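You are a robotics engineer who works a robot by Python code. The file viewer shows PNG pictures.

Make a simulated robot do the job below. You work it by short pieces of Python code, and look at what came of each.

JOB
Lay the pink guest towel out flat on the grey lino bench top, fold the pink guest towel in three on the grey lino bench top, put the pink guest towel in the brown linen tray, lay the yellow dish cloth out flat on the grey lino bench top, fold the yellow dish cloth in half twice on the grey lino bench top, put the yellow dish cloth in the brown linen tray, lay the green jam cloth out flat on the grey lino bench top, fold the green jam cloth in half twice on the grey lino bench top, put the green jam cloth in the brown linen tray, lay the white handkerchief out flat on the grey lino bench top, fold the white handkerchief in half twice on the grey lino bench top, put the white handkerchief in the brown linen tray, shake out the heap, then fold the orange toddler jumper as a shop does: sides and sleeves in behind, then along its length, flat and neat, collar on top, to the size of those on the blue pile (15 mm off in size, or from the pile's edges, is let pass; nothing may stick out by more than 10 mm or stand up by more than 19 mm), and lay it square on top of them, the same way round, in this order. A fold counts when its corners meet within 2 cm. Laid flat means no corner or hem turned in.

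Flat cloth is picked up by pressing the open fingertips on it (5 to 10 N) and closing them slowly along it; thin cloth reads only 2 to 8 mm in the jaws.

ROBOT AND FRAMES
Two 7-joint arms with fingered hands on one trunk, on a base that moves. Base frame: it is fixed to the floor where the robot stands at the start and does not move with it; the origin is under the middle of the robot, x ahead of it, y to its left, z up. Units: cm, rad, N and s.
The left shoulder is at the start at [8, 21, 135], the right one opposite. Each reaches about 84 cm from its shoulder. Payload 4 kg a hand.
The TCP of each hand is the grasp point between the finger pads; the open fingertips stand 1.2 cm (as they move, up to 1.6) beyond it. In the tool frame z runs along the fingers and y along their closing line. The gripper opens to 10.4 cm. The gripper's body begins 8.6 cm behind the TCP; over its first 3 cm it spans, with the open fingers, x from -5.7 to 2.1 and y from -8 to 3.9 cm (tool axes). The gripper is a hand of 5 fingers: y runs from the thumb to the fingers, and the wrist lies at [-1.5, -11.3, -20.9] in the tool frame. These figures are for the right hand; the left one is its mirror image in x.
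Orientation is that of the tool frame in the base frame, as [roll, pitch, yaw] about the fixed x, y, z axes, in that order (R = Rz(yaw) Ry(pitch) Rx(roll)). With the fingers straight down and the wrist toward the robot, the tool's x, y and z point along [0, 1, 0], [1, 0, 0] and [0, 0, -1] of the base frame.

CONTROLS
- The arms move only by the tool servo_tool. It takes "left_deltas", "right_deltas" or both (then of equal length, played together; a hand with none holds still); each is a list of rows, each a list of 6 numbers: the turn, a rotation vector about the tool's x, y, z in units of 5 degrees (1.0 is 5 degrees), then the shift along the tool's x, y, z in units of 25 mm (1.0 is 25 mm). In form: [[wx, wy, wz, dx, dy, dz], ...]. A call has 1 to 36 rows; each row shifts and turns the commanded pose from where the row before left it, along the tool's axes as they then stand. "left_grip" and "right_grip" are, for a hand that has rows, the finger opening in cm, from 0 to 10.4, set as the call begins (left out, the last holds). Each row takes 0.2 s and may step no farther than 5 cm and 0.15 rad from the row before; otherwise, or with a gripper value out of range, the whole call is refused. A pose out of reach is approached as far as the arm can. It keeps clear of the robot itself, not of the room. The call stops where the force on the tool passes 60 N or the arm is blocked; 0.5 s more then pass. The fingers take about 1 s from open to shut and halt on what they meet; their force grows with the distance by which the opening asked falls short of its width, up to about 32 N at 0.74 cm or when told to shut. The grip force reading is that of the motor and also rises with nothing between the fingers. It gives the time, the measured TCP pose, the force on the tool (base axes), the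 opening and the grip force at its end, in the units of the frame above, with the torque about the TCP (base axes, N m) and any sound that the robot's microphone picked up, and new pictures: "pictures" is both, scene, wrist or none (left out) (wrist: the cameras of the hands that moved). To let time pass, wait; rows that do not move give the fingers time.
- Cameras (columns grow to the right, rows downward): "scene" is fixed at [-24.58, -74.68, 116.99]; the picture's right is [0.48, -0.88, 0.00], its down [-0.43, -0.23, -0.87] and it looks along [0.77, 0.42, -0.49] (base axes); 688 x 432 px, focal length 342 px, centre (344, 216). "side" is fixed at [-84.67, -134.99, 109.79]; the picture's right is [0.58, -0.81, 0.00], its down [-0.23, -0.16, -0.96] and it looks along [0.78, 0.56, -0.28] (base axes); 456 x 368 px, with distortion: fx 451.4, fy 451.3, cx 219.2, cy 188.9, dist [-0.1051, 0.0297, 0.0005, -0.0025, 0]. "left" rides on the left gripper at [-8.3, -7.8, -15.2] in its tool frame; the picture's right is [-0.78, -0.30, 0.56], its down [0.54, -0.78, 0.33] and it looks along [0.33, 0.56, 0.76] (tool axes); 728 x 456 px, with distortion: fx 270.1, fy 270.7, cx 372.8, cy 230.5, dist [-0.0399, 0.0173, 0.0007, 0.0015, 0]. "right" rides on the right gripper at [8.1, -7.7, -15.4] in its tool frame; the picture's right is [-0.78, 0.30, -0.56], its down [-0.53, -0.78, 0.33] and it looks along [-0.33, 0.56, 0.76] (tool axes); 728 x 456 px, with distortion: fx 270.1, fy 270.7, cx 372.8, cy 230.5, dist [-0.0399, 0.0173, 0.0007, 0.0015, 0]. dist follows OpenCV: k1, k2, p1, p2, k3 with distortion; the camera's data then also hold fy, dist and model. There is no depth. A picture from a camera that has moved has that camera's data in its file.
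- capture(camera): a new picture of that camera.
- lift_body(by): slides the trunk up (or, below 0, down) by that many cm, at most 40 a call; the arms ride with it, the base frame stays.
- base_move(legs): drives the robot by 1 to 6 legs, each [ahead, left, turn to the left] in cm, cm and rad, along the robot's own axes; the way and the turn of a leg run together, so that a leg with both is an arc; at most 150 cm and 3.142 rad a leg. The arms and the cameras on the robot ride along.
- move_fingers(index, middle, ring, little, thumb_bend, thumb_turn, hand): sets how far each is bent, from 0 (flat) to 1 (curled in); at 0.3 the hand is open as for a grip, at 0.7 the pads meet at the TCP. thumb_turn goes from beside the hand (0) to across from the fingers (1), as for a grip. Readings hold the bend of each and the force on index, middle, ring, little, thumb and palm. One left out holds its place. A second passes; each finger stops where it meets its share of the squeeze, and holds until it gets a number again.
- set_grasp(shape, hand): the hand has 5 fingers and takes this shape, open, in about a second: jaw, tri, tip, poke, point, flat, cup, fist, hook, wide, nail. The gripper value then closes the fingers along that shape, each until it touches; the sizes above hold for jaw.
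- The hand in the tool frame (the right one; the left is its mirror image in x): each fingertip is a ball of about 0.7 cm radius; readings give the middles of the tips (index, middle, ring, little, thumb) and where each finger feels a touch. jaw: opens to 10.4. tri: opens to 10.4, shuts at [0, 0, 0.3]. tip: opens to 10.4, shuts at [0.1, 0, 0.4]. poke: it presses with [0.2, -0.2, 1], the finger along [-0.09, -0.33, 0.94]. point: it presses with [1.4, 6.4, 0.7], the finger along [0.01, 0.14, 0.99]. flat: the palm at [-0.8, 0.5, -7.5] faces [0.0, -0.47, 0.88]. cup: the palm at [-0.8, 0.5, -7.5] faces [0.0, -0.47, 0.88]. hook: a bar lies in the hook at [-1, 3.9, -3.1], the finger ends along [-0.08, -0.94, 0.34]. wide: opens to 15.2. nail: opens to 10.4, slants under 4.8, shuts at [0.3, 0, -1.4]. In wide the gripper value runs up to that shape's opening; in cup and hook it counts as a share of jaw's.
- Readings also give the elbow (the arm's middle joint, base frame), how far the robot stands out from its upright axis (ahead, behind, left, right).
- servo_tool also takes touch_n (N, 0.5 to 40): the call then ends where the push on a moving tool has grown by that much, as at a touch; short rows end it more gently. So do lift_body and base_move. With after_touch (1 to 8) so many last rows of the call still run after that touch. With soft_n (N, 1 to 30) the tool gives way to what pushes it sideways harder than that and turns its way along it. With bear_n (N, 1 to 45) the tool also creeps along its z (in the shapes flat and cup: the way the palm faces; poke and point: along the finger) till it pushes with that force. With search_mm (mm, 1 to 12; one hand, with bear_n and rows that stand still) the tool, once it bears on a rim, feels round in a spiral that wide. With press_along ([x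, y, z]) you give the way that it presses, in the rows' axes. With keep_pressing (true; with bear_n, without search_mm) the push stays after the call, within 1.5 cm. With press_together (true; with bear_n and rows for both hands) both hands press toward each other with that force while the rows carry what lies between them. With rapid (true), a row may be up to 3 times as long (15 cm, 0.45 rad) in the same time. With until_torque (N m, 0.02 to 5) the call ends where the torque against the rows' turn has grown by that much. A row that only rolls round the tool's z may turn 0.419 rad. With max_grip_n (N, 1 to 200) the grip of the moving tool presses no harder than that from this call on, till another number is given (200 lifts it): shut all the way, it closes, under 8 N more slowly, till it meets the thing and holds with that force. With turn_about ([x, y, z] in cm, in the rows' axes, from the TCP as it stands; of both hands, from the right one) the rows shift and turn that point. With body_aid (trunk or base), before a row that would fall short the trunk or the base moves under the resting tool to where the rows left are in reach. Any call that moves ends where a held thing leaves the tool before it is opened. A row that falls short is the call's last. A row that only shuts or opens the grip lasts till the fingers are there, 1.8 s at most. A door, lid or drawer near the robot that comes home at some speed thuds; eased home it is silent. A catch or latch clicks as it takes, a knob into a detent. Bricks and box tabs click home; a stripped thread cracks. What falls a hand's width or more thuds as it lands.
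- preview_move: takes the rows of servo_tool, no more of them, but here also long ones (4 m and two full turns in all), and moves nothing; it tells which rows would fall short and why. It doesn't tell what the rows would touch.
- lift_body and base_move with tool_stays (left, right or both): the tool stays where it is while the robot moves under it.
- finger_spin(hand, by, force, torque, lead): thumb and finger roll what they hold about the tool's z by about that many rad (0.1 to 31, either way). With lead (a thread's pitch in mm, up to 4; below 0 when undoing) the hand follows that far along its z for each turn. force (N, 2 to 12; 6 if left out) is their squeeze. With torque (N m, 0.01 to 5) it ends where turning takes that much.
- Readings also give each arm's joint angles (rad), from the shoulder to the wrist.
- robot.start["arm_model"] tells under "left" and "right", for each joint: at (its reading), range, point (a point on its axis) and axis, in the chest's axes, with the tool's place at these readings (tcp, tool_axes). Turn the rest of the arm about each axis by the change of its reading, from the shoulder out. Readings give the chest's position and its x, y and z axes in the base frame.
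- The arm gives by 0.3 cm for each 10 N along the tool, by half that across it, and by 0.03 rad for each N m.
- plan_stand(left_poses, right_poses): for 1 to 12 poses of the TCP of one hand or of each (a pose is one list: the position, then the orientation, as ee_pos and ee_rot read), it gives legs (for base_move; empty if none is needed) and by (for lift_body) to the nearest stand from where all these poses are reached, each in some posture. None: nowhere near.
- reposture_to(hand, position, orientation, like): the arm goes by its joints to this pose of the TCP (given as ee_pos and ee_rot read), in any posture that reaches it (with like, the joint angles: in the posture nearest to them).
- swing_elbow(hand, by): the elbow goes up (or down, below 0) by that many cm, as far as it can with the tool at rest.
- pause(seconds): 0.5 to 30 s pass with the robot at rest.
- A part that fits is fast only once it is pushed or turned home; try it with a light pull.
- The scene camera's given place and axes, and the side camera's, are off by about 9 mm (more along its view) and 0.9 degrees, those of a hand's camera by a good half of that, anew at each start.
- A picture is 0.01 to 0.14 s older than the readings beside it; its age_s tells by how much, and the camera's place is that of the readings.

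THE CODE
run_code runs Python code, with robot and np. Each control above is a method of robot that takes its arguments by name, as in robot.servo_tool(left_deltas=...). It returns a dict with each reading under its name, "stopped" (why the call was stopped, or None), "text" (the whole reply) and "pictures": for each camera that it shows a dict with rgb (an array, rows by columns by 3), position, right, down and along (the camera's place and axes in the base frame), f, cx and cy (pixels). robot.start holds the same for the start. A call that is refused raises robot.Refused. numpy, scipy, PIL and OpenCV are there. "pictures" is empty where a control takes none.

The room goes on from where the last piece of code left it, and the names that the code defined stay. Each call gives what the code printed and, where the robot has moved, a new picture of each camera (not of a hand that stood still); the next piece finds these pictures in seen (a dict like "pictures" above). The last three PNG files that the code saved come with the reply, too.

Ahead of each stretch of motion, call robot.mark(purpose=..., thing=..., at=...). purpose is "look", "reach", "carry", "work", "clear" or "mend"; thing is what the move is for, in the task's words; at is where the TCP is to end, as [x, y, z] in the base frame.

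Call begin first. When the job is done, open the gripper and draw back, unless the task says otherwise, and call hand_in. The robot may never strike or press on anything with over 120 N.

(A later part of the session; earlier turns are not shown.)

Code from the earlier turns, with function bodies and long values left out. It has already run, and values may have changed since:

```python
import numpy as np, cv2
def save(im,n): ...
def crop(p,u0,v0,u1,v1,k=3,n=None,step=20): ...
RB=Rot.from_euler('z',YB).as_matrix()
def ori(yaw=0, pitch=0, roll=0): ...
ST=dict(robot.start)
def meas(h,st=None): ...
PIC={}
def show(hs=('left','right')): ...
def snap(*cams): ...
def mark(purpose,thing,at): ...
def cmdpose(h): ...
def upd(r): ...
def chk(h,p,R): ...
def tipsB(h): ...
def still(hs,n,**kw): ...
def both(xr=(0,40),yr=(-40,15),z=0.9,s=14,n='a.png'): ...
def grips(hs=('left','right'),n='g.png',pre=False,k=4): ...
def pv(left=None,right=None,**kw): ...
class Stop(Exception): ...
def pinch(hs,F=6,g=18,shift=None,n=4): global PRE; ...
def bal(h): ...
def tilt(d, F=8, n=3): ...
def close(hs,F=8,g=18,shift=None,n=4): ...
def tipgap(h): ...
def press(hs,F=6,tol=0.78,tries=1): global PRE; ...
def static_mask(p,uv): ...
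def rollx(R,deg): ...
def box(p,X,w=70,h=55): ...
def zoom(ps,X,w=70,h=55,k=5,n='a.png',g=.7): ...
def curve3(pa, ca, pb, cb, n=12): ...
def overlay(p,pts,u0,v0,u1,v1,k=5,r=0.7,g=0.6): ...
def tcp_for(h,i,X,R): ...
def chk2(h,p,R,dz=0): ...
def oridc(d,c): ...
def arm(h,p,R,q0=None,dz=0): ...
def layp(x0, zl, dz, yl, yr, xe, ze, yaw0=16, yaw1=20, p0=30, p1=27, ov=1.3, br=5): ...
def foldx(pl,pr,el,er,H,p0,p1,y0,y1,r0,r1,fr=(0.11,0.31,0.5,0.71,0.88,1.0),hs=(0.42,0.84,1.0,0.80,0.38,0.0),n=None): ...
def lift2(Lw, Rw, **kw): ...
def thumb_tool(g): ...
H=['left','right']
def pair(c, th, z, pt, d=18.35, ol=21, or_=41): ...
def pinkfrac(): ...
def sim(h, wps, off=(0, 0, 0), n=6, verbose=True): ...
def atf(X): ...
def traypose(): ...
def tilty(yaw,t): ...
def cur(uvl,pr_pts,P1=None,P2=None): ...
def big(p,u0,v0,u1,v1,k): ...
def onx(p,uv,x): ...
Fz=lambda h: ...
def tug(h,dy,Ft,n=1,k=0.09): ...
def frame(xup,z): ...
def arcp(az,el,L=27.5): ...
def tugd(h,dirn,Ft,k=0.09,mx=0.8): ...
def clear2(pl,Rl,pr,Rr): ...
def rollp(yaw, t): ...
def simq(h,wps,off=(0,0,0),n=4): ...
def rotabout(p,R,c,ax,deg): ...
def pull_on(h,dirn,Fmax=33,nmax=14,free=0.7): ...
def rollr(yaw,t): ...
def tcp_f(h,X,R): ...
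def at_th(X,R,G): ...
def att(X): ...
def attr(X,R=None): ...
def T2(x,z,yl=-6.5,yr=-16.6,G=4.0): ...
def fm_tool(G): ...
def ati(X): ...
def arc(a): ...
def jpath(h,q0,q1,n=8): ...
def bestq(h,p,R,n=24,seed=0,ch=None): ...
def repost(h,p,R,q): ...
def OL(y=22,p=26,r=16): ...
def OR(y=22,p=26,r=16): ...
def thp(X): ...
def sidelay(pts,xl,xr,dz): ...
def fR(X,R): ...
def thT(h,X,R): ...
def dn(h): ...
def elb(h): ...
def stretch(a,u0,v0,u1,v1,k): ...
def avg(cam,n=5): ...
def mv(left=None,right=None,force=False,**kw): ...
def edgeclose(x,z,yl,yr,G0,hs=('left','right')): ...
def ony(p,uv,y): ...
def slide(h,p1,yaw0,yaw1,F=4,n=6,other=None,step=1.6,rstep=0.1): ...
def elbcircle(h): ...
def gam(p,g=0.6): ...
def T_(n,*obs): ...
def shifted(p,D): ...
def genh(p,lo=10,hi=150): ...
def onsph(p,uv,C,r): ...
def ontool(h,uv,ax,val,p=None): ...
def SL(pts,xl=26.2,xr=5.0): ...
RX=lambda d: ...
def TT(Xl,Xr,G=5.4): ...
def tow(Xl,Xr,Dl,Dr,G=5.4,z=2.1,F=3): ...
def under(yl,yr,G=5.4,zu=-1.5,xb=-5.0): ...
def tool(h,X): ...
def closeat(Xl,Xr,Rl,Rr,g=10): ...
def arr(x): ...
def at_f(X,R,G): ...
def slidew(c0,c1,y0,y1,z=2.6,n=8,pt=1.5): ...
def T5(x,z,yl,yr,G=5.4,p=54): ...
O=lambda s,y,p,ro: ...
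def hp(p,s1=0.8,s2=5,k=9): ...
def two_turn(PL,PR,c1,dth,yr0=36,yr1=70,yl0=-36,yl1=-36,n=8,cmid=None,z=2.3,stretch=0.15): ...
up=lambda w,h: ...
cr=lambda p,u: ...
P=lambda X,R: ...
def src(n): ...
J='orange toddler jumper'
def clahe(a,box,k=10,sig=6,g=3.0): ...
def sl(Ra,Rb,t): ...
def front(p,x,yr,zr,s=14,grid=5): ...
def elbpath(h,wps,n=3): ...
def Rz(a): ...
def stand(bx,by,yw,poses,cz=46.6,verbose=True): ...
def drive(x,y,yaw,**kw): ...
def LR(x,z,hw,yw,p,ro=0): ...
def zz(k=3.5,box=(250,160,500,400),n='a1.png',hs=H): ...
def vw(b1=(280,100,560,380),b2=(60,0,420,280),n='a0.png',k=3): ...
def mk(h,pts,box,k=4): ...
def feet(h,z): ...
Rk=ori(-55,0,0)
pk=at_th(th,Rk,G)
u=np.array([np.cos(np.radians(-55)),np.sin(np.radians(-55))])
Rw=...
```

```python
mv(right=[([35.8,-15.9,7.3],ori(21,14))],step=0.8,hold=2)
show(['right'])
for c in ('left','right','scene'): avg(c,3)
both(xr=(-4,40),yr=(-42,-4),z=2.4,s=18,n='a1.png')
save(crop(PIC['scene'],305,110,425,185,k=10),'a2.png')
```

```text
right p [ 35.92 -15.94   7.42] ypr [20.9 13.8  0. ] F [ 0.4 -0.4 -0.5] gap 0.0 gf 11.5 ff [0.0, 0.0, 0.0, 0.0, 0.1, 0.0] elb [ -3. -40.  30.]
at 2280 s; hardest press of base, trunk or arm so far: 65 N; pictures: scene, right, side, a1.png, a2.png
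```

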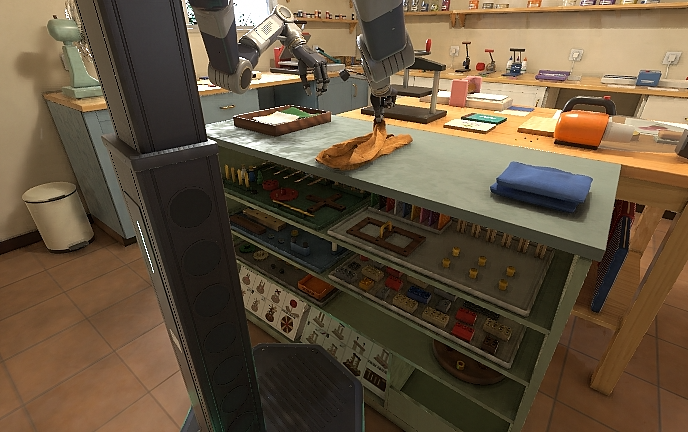

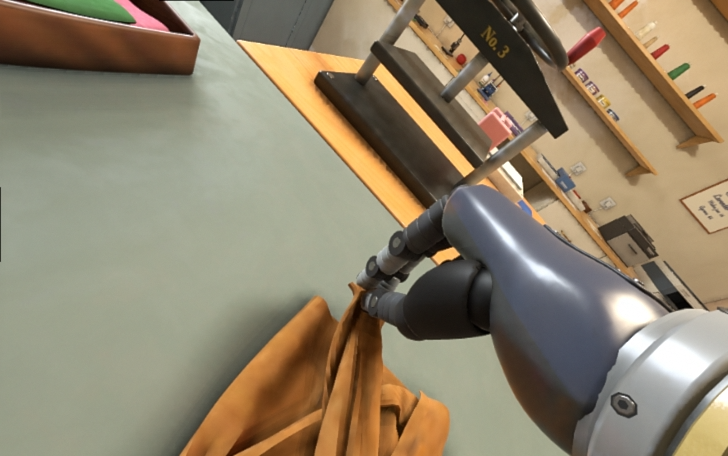

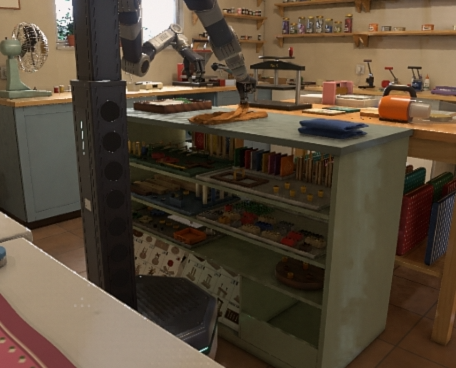

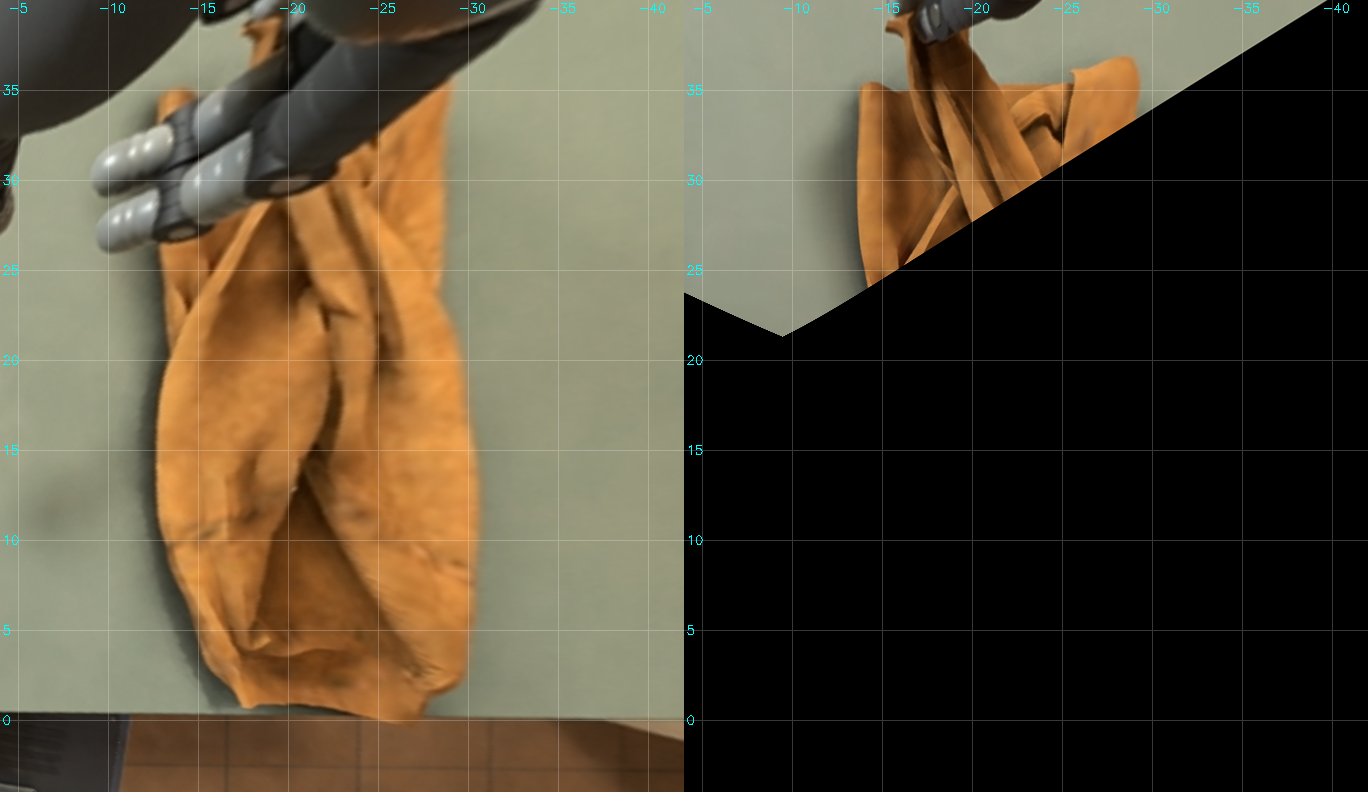

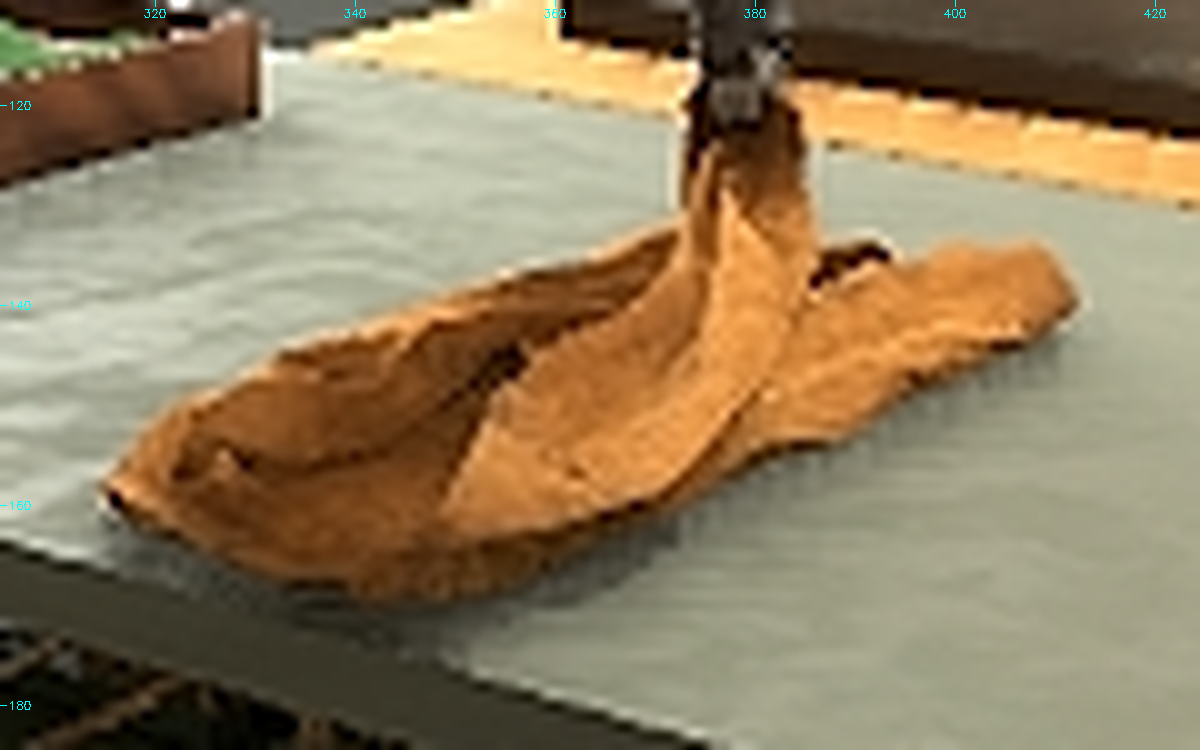

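```python
mark('work',J,[31.6,-17,4.2])
mv(right=[([35.2,-16.5,5.9],ori(18,8)),([33.6,-17,5.4],ori(12,2)),([31.8,-17,4.3],ori(8,-2))],step=0.9,hold=1)
show(['right'])
for c in ('right','scene'): avg(c,3)
save(crop(gam(PIC['right'],.75),220,216,460,456,k=4),'a0.png')
save(crop(PIC['scene'],305,110,425,185,k=10),'a2.png')
```

```text
right p [ 31.81 -17.05   4.1 ] ypr [ 8.2 -1.7 -0.2] F [0.7 0.1 0. ] gap 0.0 gf 10.5 ff [0.1, 0.0, 0.0, 0.0, 0.1, 0.0] elb [ -3. -37.  33.]
at 2282 s; hardest press of base, trunk or arm so far: 65 N; pictures: scene, right, side, a0.png, a2.png
```

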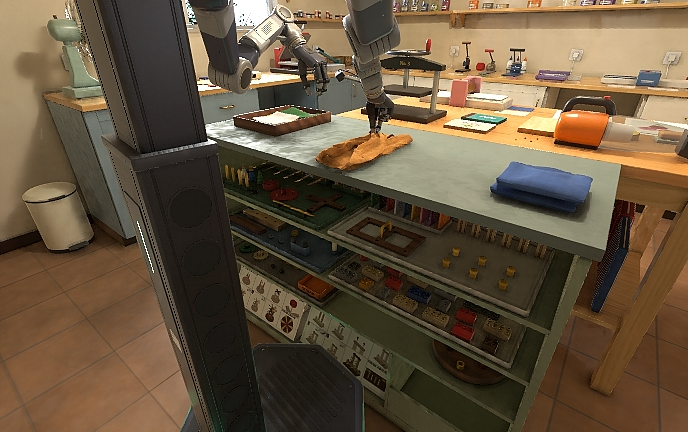

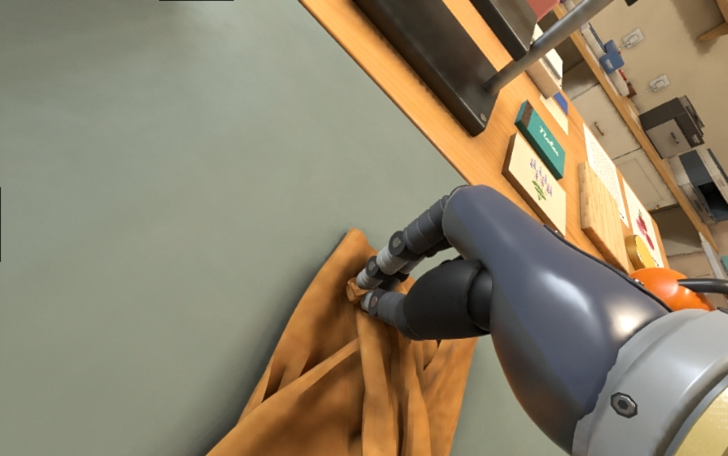

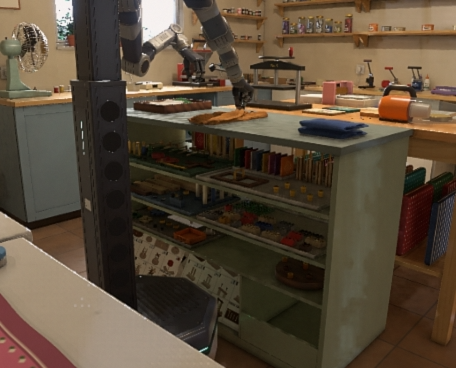

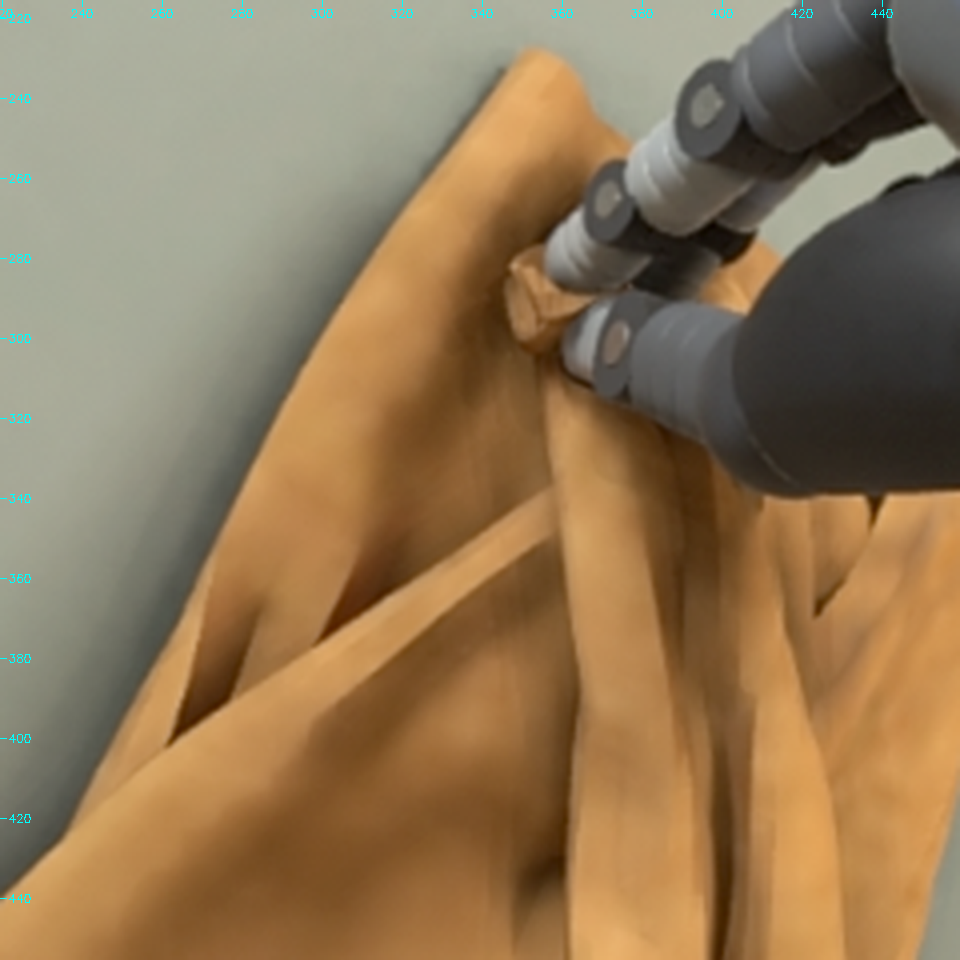

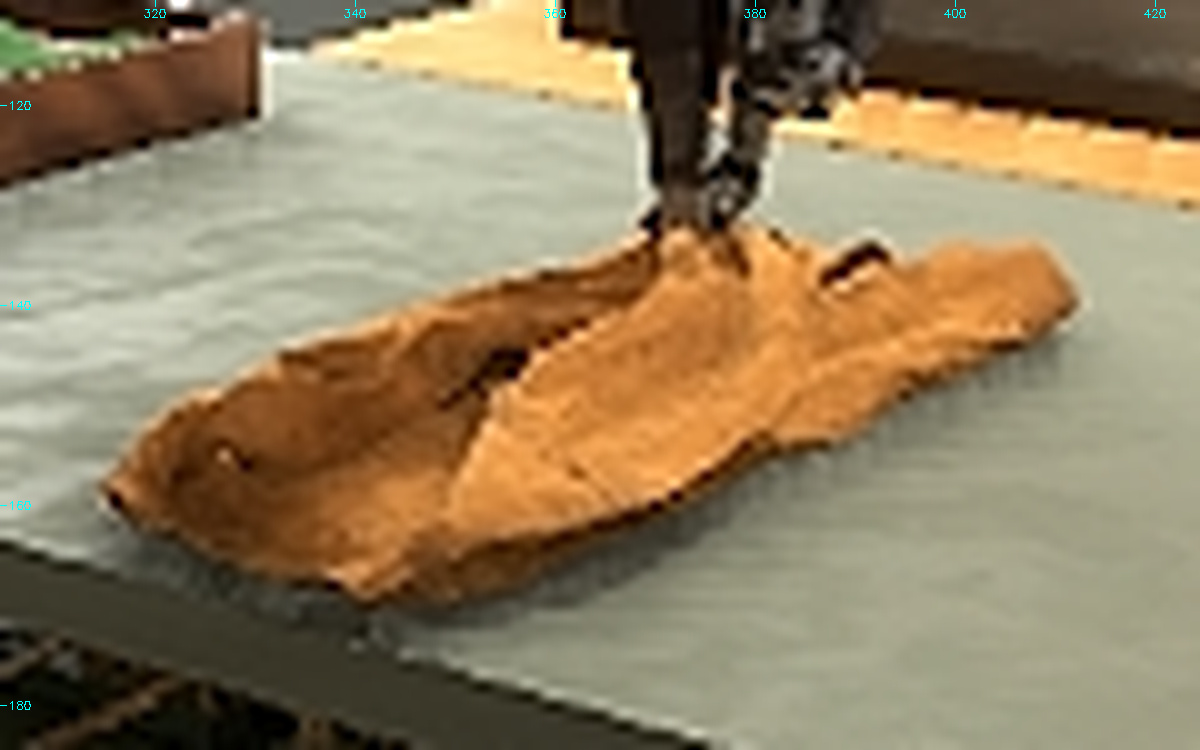

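```python
mark('clear',J,[24,-32,15])
Rr_=ori(8,-8)
lift2(None,[([31.6,-17,4.6],Rr_)],rg=2.4,step=0.5,ease=False,hold=2)
lift2(None,[([31.6,-17,7.5],Rr_),([28,-25,13],ori(35,3)),([23,-32,16],ori(65,3))],step=3,hold=1)
show()
for c in ('left','right','scene'): avg(c,3)
both(xr=(-4,40),yr=(-42,-4),z=2.4,s=18,n='a1.png')
save(crop(PIC['scene'],305,110,425,185,k=10),'a2.png')
```

```text
PREVIEW: right hand would fall short: row 2 (row 2: joint 4 at its end (1 is at the shoulder); short by 0.3 cm and 0.052 rad; the last pose is in reach with the trunk moved by -5.0 cm; with body_aid the robot looks for a place from which the rows are in reach)
Traceback (most recent call last):
  File "code759", line 3, in <module>
    lift2(None,[([31.6,-17,4.6],Rr_)],rg=2.4,step=0.5,ease=False,hold=2)
    ~~~~~^^^^^^^^^^^^^^^^^^^^^^^^^^^^^^^^^^^^^^^^^^^^^^^^^^^^^^^^^^^^^^^
  File "code135", line 8, in lift2
    r=mv(left=Lw,right=Rw,**kw)
  File "code452", line 6, in mv
    if not pv(left,right,**kw): raise Stop('out of reach')
                                ^^^^^^^^^^^^^^^^^^^^^^^^^^
Stop: out of reach
at 2282 s; hardest press of base, trunk or arm so far: 65 N; pictures: scene, side
```

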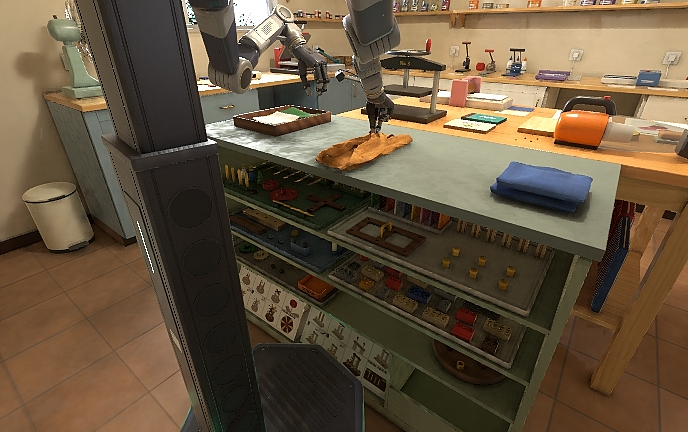

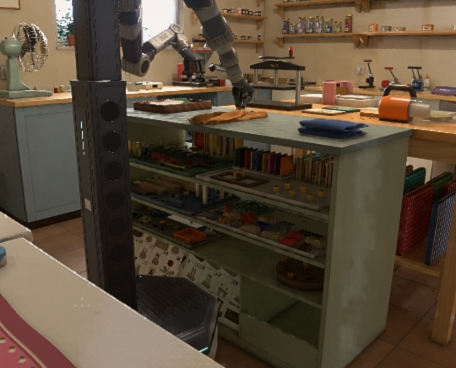

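```python
mark('clear',J,[23,-32,16])
Rr_=cmdpose('right')[1]
lift2(None,[([31.9,-17,4.8],Rr_)],rg=2.2,step=0.5,ease=False,hold=2)
lift2(None,[([31.7,-17,7.5],ori(8,1)),([28,-25,13],ori(35,3)),([23,-32,16],ori(65,3))],step=3,hold=1)
show()
for c in ('left','right','scene'): avg(c,3)
both(xr=(-4,40),yr=(-42,-4),z=2.4,s=18,n='a1.png')
save(crop(PIC['scene'],305,110,425,185,k=10),'a2.png')
```

```text
left p [21.05 -0.38 16.15] ypr [-85.9   4.6   2.1] F [-0.5 -0.9  0.1] gap 2.4 gf 0.1 ff [0.0, 0.1, 0.0, 0.1, 0.0, 0.0] elb [-6.  6. 24.]
right p [ 23.   -31.93  15.92] ypr [65.1  3.1 -0.1] F [-0.1 -0.1  0. ] gap 2.17 gf 0.1 ff [0.1, 0.0, 0.1, 0.1, 0.1, 0.0] elb [ -7. -54.  24.]
at 2286 s; hardest press of base, trunk or arm so far: 65 N; pictures: scene, right, side, a1.png, a2.png
```

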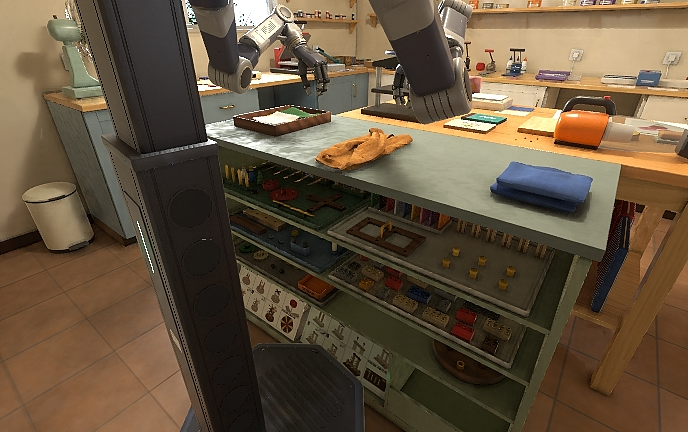

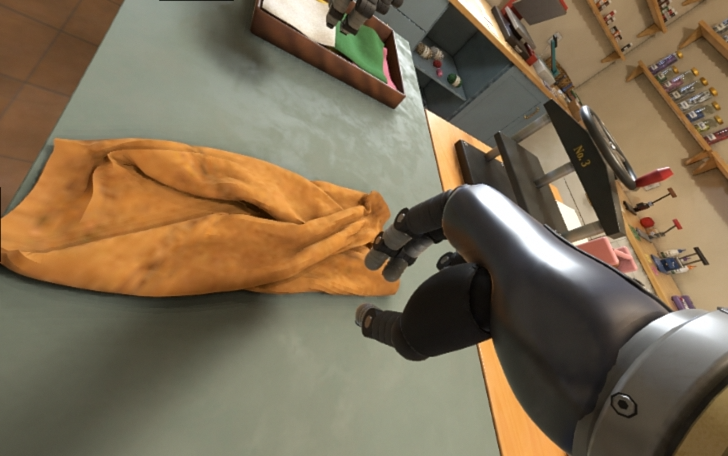

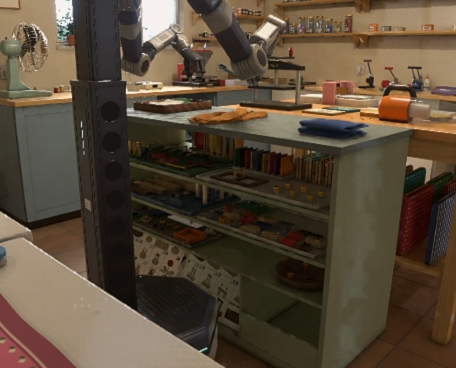

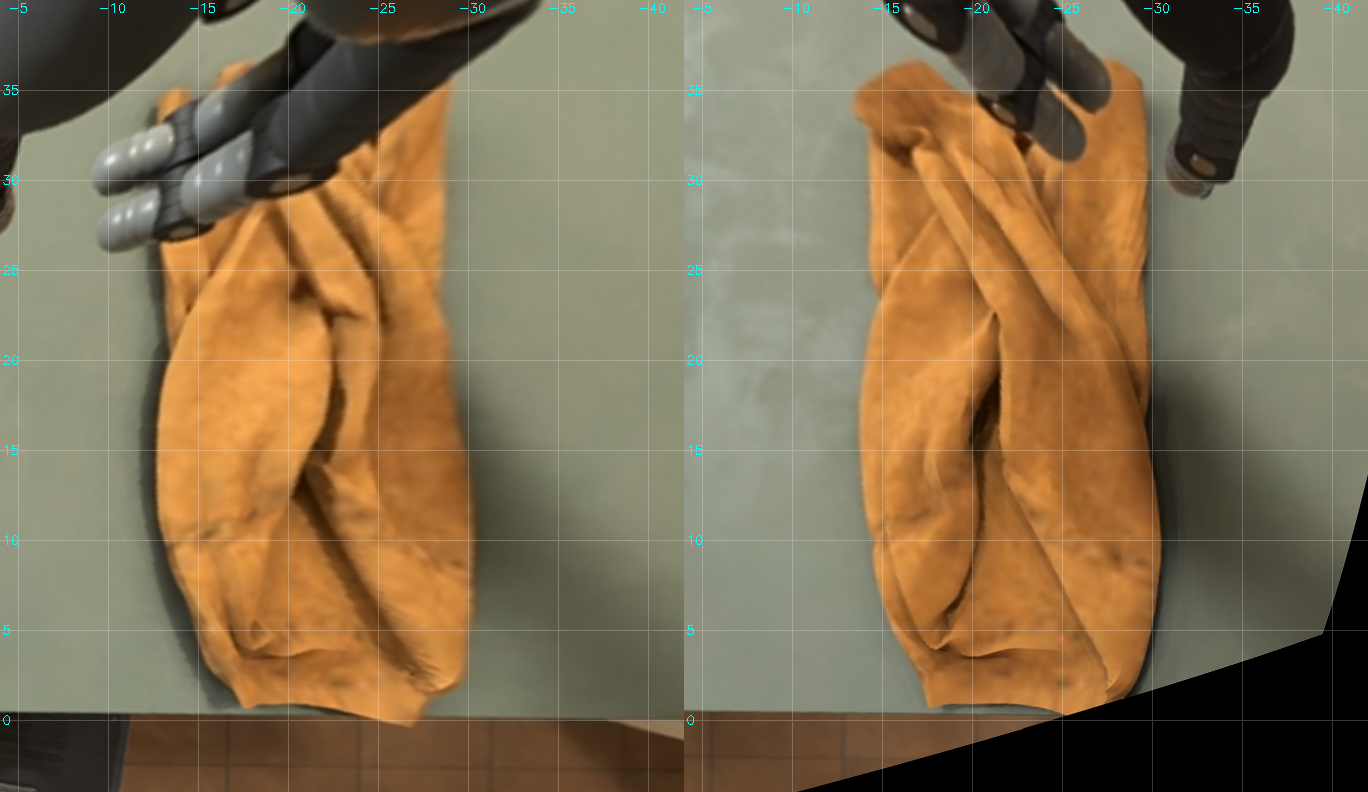

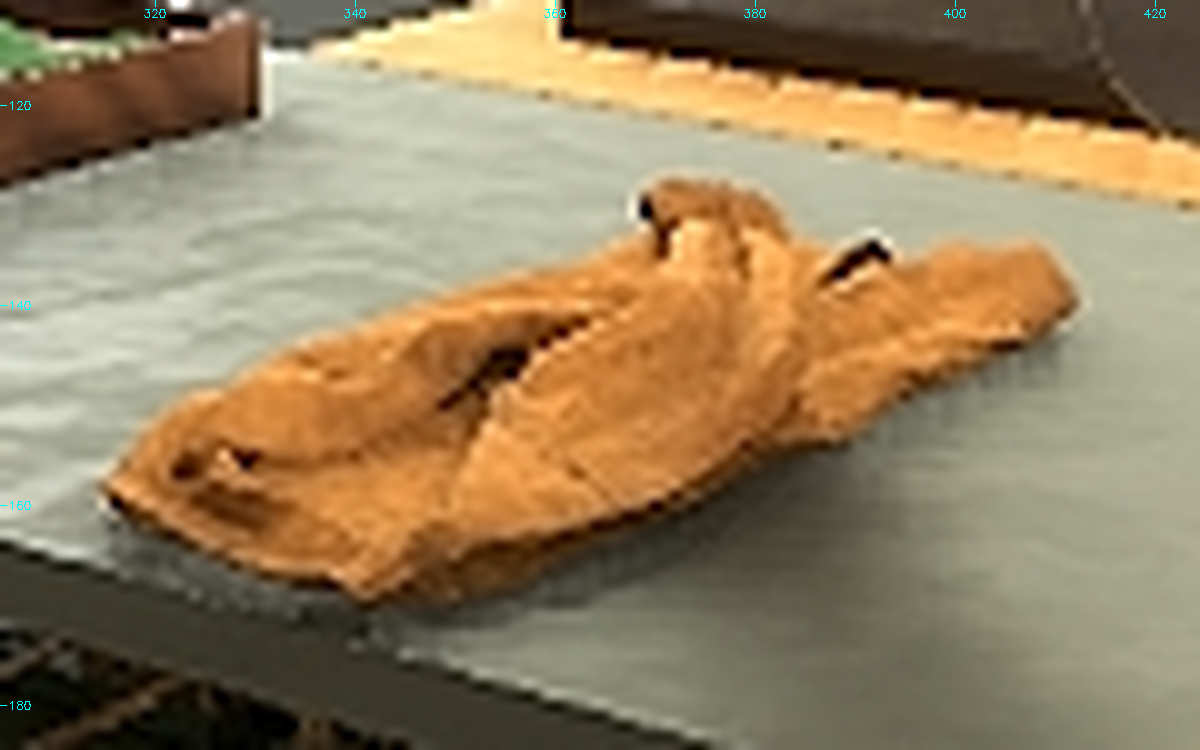

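```python
J_L11,J_R11=PIC['left'],PIC['right']
mark('work',J,[30,-24,6])
upd(robot.set_grasp(shape='flat',hand='right'))
t=np.array(ST['right_fingertips']); n=np.array([0,-0.47,0.88]);n/=np.linalg.norm(n); f=np.array([0,n[2],-n[1]]); P0=np.array([-0.8,0.5,-7.5])
print(t); print(np.c_[(t-P0)[:,0],(t-P0)@f,(t-P0)@n].round(2)); print(ST['right_bend'])
snap('left','right','side'); 
QN={h:ST[h+'_joint angles'] for h in H}
def palm(X,yaw,pitch=28,roll=0,h='right'):
    R=ori(yaw,pitch,roll); P=P0*np.array([1 if h=='right' else -1,1,1]); return np.array(X,float)-R@P,R
for yw in (40,60,80):
    stand(-30.6,-28,-9,[('right',*palm([x-3.5*np.cos(np.radians(yw)),-21.5-3.5*np.sin(np.radians(yw)),2.5],yw)) for x in (31,18,5)])
```

```text
[[ 1.1   9.43 -2.23]
 [-0.95 10.41 -1.76]
 [-3.17  9.39 -2.01]
 [-5.72  6.66 -2.78]
 [ 4.62  5.34 -4.72]]
[[ 1.9  10.36  0.44]
 [-0.15 11.45  0.39]
 [-2.37 10.43  0.65]
 [-4.92  7.66  1.26]
 [ 5.42  5.58  0.17]]
[0.03, 0.01, 0.04, 0.15, 0.71, 0.09]
(-30.6, -28, -9)
   ('right', 0.0, 0.32, 4, np.float64(58.4), [23.0, -12.0, -24.0])
   ('right', 0.0, 1.02, 4, np.float64(49.9), [13.0, -21.0, -30.0])
   ('right', 0.0, 0.88, 2, np.float64(43.7), [-2.0, -21.0, -29.0])
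(-30.6, -28, -9)
   ('right', 1.5, 0.0, 4, np.float64(61.6), [28.0, -12.0, -20.0])
   ('right', 0.0, 0.87, 4, np.float64(52.3), [16.0, -21.0, -29.0])
   ('right', 0.0, 1.03, 2, np.float64(44.8), [3.0, -22.0, -30.0])
(-30.6, -28, -9)
   ('right', 5.55, 0.0, 4, np.float64(66.6), [30.0, -12.0, -19.0])
   ('right', 0.0, 0.53, 4, np.float64(56.5), [22.0, -18.0, -26.0])
   ('right', 0.0, 1.02, 6, np.float64(47.9), [9.0, -22.0, -30.0])
at 2287 s; hardest press of base, trunk or arm so far: 65 N; pictures: scene, right, side
```

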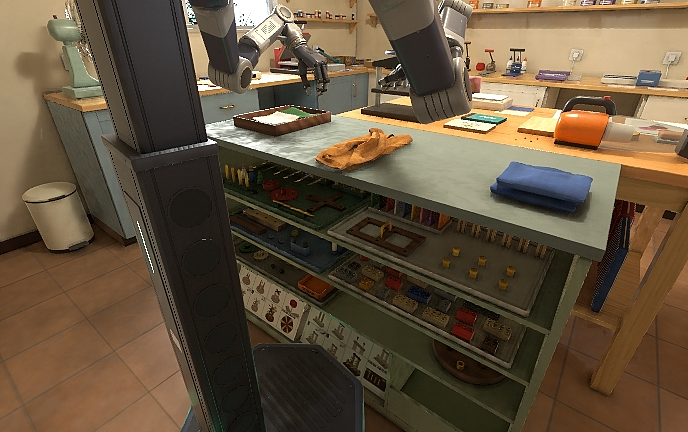

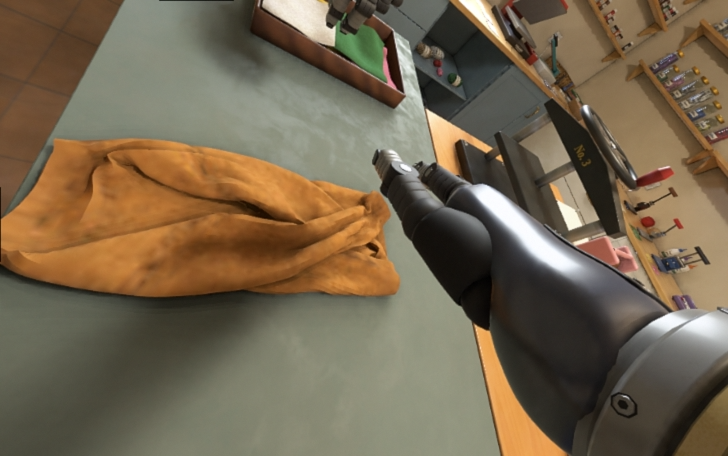

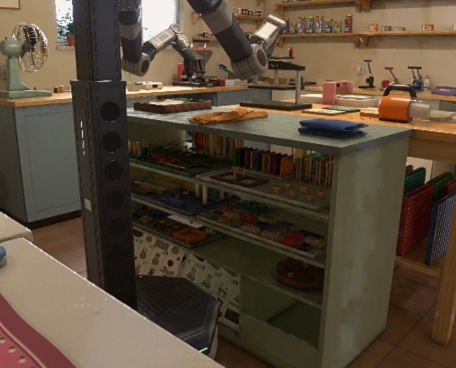

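```python
def palmz(h='right'):
    p,R=meas(h); return (p+R@(P0*np.array([1 if h=='right' else -1,1,1]))).round(2)
w=[palm([25,-28,15],58,18),palm([28.3,-23.6,8.5],45,32),palm([27.3,-23.9,5.0],45,32)]
mark('work',J,w[-1][0])
mv(right=w,step=2.5)
print(palmz(),tipsB('right').round(1).tolist(),ST['right_wrist_force'])
snap('left','scene'); a=crop(gam(PIC['left'],.75),250,80,500,300,k=4)
still(['right'],8,bear_n=12)
print(palmz(),tipsB('right').round(1).tolist(),ST['right_wrist_force'],ST['right_finger forces'],ST['stopped'])
snap('left','scene','side'); b=crop(gam(PIC['left'],.75),250,80,500,300,k=4)
save(np.hstack([a,b]),'a0.png'); save(crop(PIC['scene'],305,95,445,185,k=9),'a2.png')
```

```text
[ 27.27 -23.94   5.16] [[33.3, -15.3, 5.8], [35.6, -16.0, 5.7], [36.4, -18.1, 5.7], [36.3, -21.5, 5.6], [28.0, -16.4, 5.5]] [-0.5, 0.0, -0.3]
[ 27.66 -23.65   2.7 ] [[33.7, -15.0, 3.3], [36.0, -15.7, 3.2], [36.8, -17.9, 3.2], [36.7, -21.2, 3.1], [28.4, -16.1, 3.1]] [-2.1, -2.5, 12.2] [0.1, 0.0, 0.0, 0.0, 0.1, 0.1] None
at 2292 s; hardest press of base, trunk or arm so far: 65 N; pictures: scene, right, side, a0.png, a2.png
```

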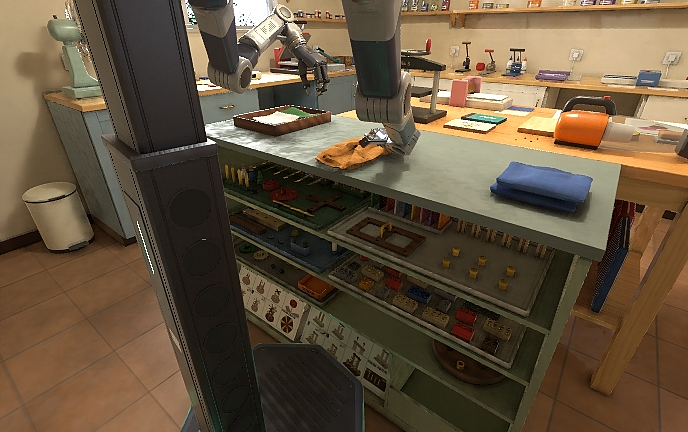

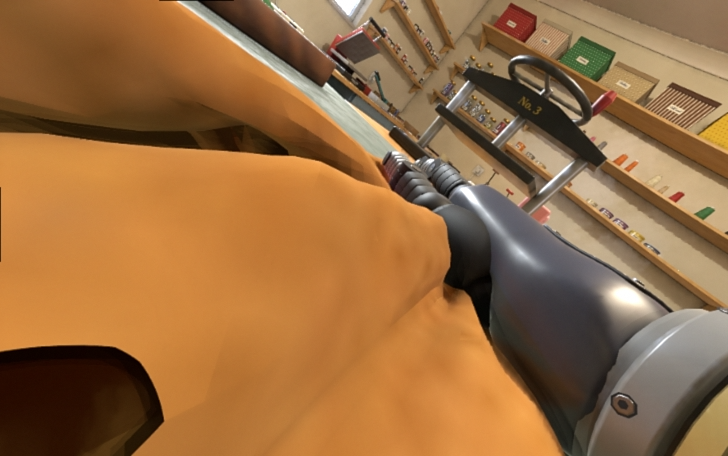

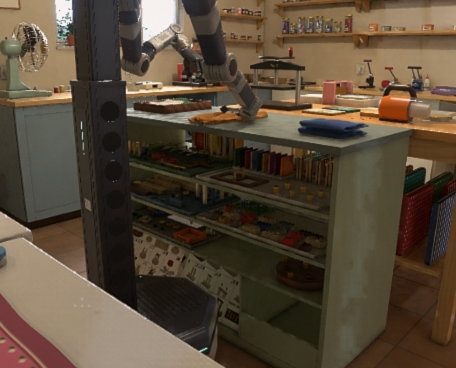

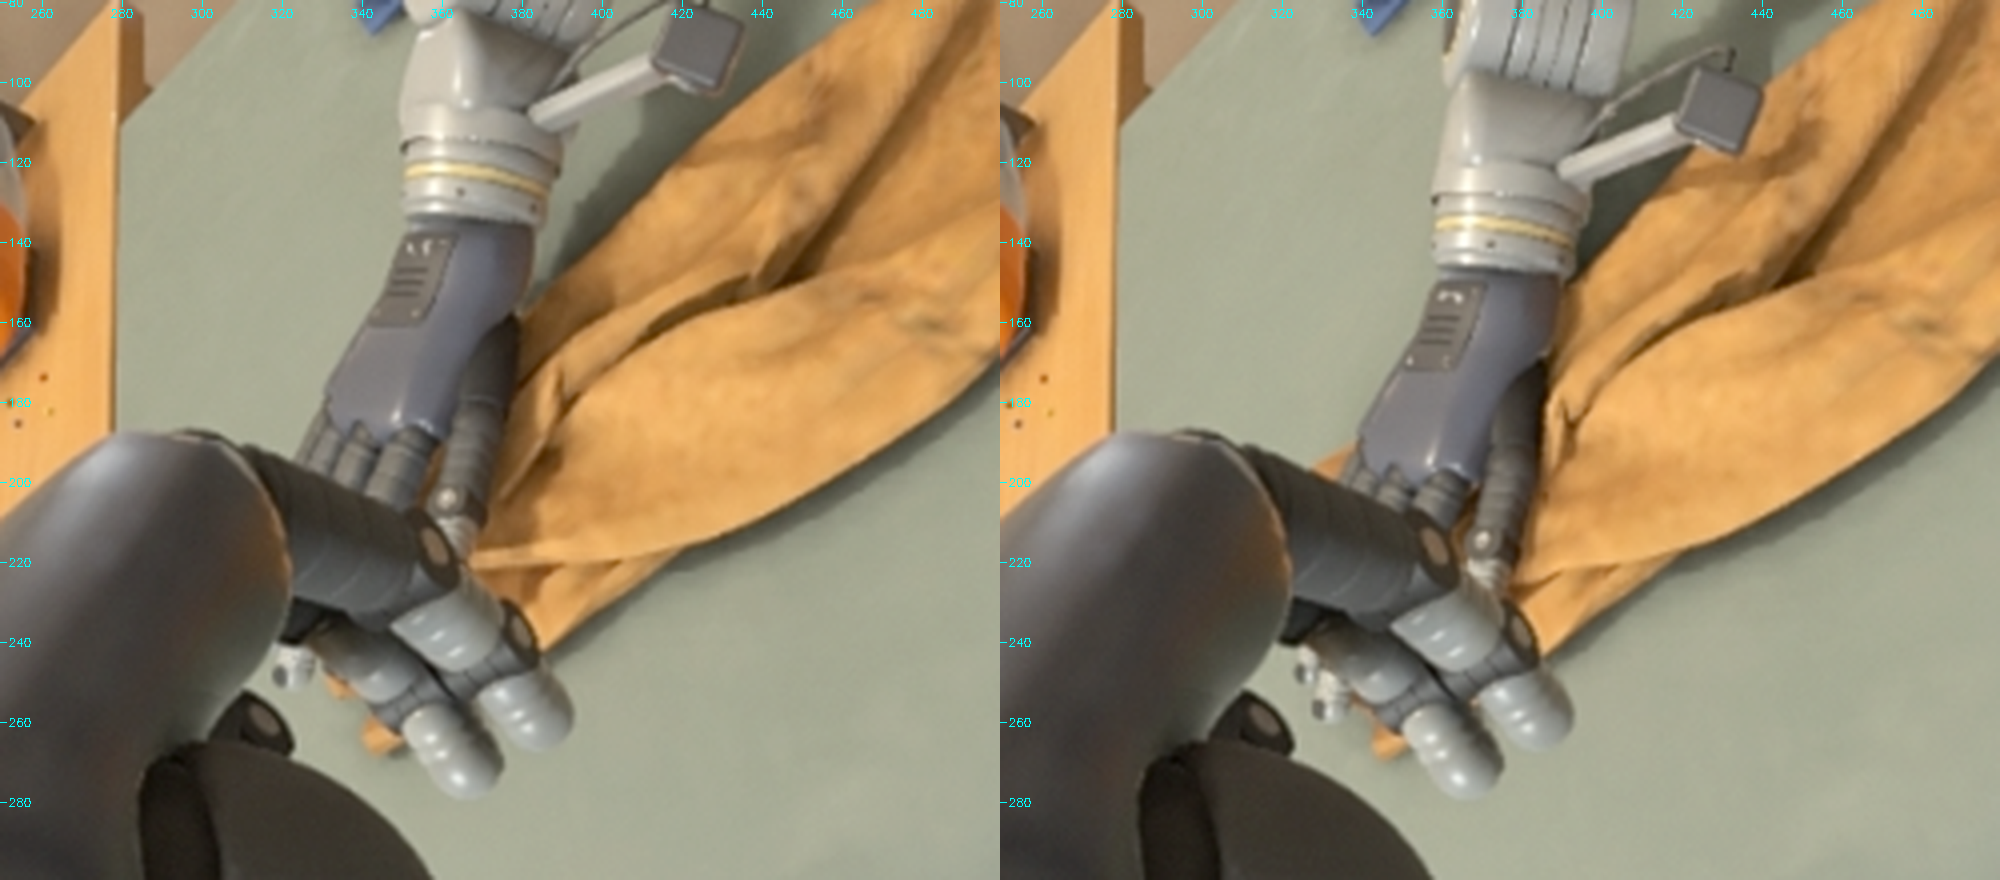

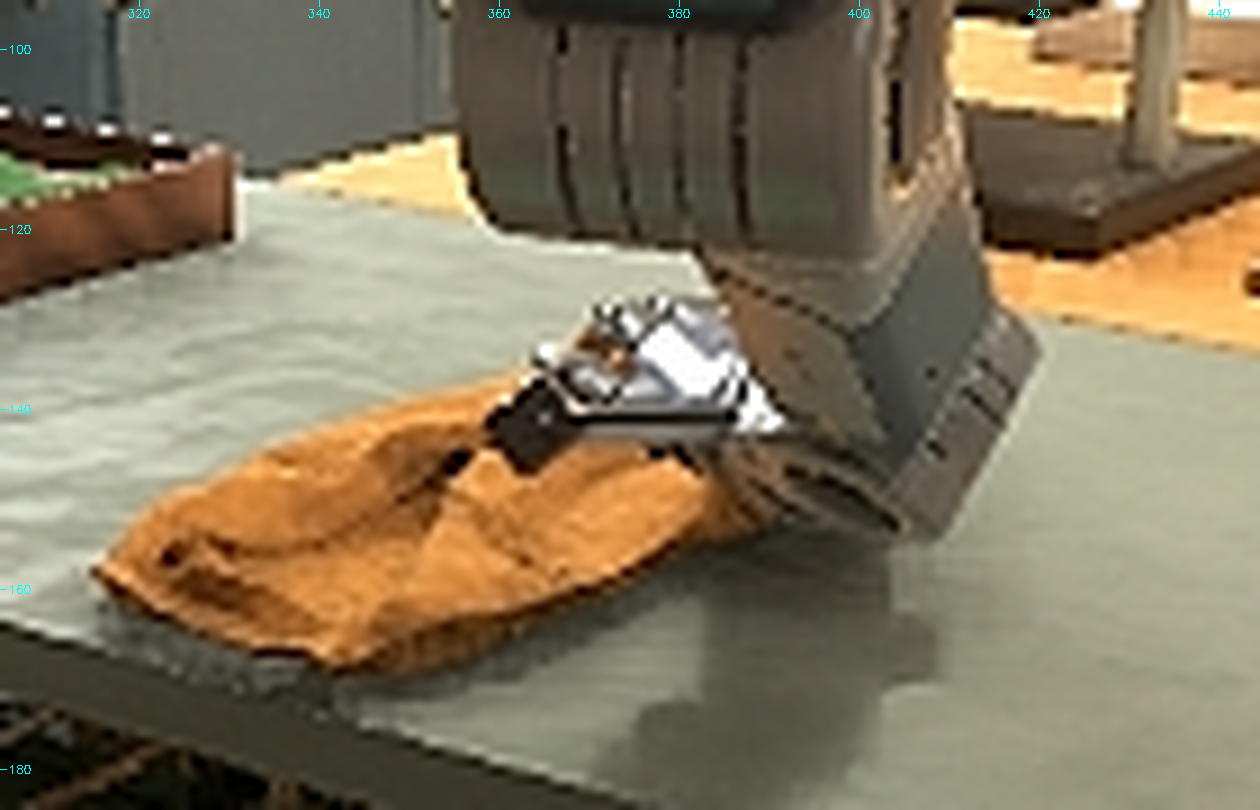

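```python
def cop(h,z=2.0):
    still_=None
    p,R=meas(h); F=RB.T@np.array(ST[h+'_wrist_force']); M=RB.T@np.array(ST[h+'_moment'])*100
    dz=z-p[2]; rx=(dz*F[0]-M[1])/F[2]; ry=(M[0]+dz*F[1])/F[2]
    return (p[:2]+[rx,ry]).round(1),F.round(1)
print(cop('right')); p,R=meas('right')
print('cam',(p+R@[8.1,-7.7,-15.4]).round(1),'wrist',(p+R@[-1.5,-11.3,-20.9]).round(1))
save(crop(gam(PIC['side'],.7),180,80,290,135,k=12,step=10),'a2.png')
```

```text
(array([ 25.2, -23.5]), array([-1.7, -2.8, 12.2]))
cam [ 13.5 -25.2   5.2] wrist [ 16.1 -36.2   7.9]
at 2292 s; hardest press of base, trunk or arm so far: 65 N; pictures: a2.png
```

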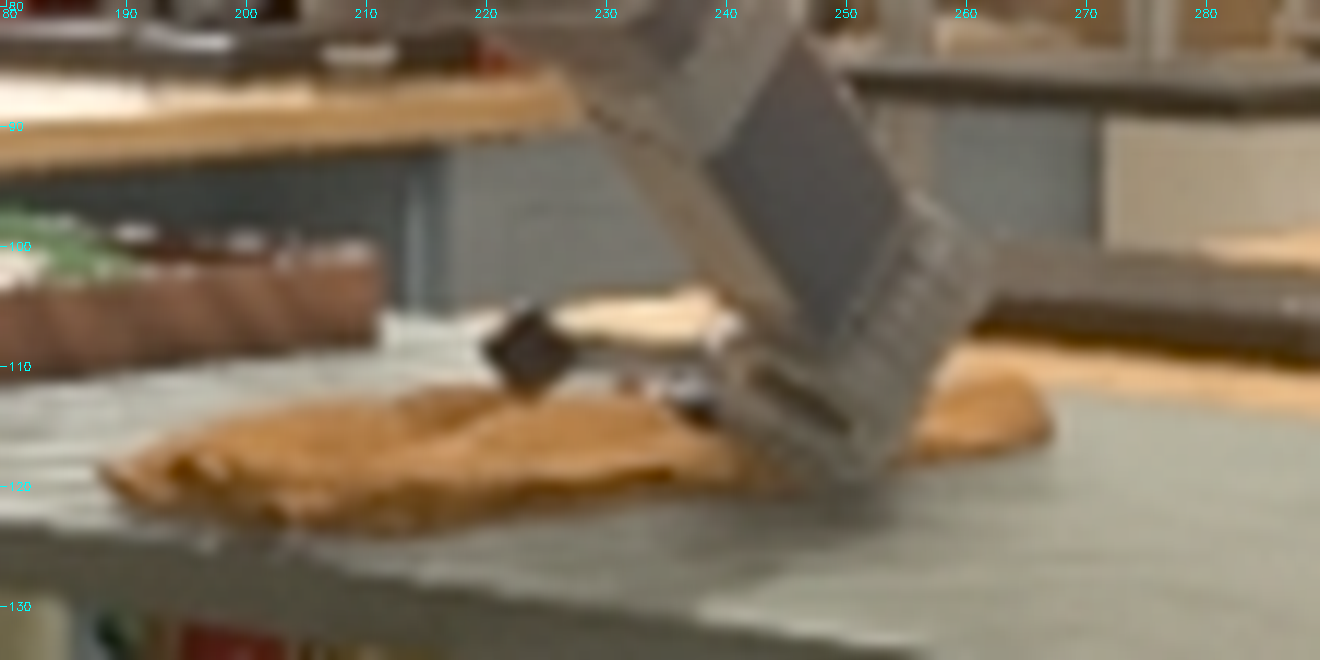

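```python
c0=palmz()
mv(right=[palm(c0+[0,0,-0.1],45,26.5,0)],step=1.0,rstep=0.04,hold=5,bear_n=14,force=True)
print(palmz(),tipsB('right').round(1).tolist(),cop('right'))
c0=palmz()
mv(right=[palm(c0+[0,0,3.5],45,25),palm([22,-25.5,8.5],55,23),palm([17.5,-26,7.5],62,24)],step=2.5)
for c in ('left','scene','side'): avg(c,3)
save(crop(gam(PIC['left'],.75),300,40,580,300,k=4),'a0.png'); save(crop(PIC['scene'],305,95,445,185,k=9),'a2.png')
save(crop(gam(PIC['side'],.7),180,80,290,135,k=12,step=10),'a1.png')
```

```text
[ 27.74 -23.77   2.56] [[33.8, -15.0, 2.3], [36.1, -15.9, 2.2], [36.9, -18.1, 2.3], [36.8, -21.4, 2.3], [28.4, -16.1, 2.4]] (array([ 26.6, -21.4]), array([-1.5,  1.3, 13.2]))
!! right off by 0.78 | []
at 2298 s; hardest press of base, trunk or arm so far: 65 N; pictures: scene, right, side, a0.png, a2.png, a1.png
```

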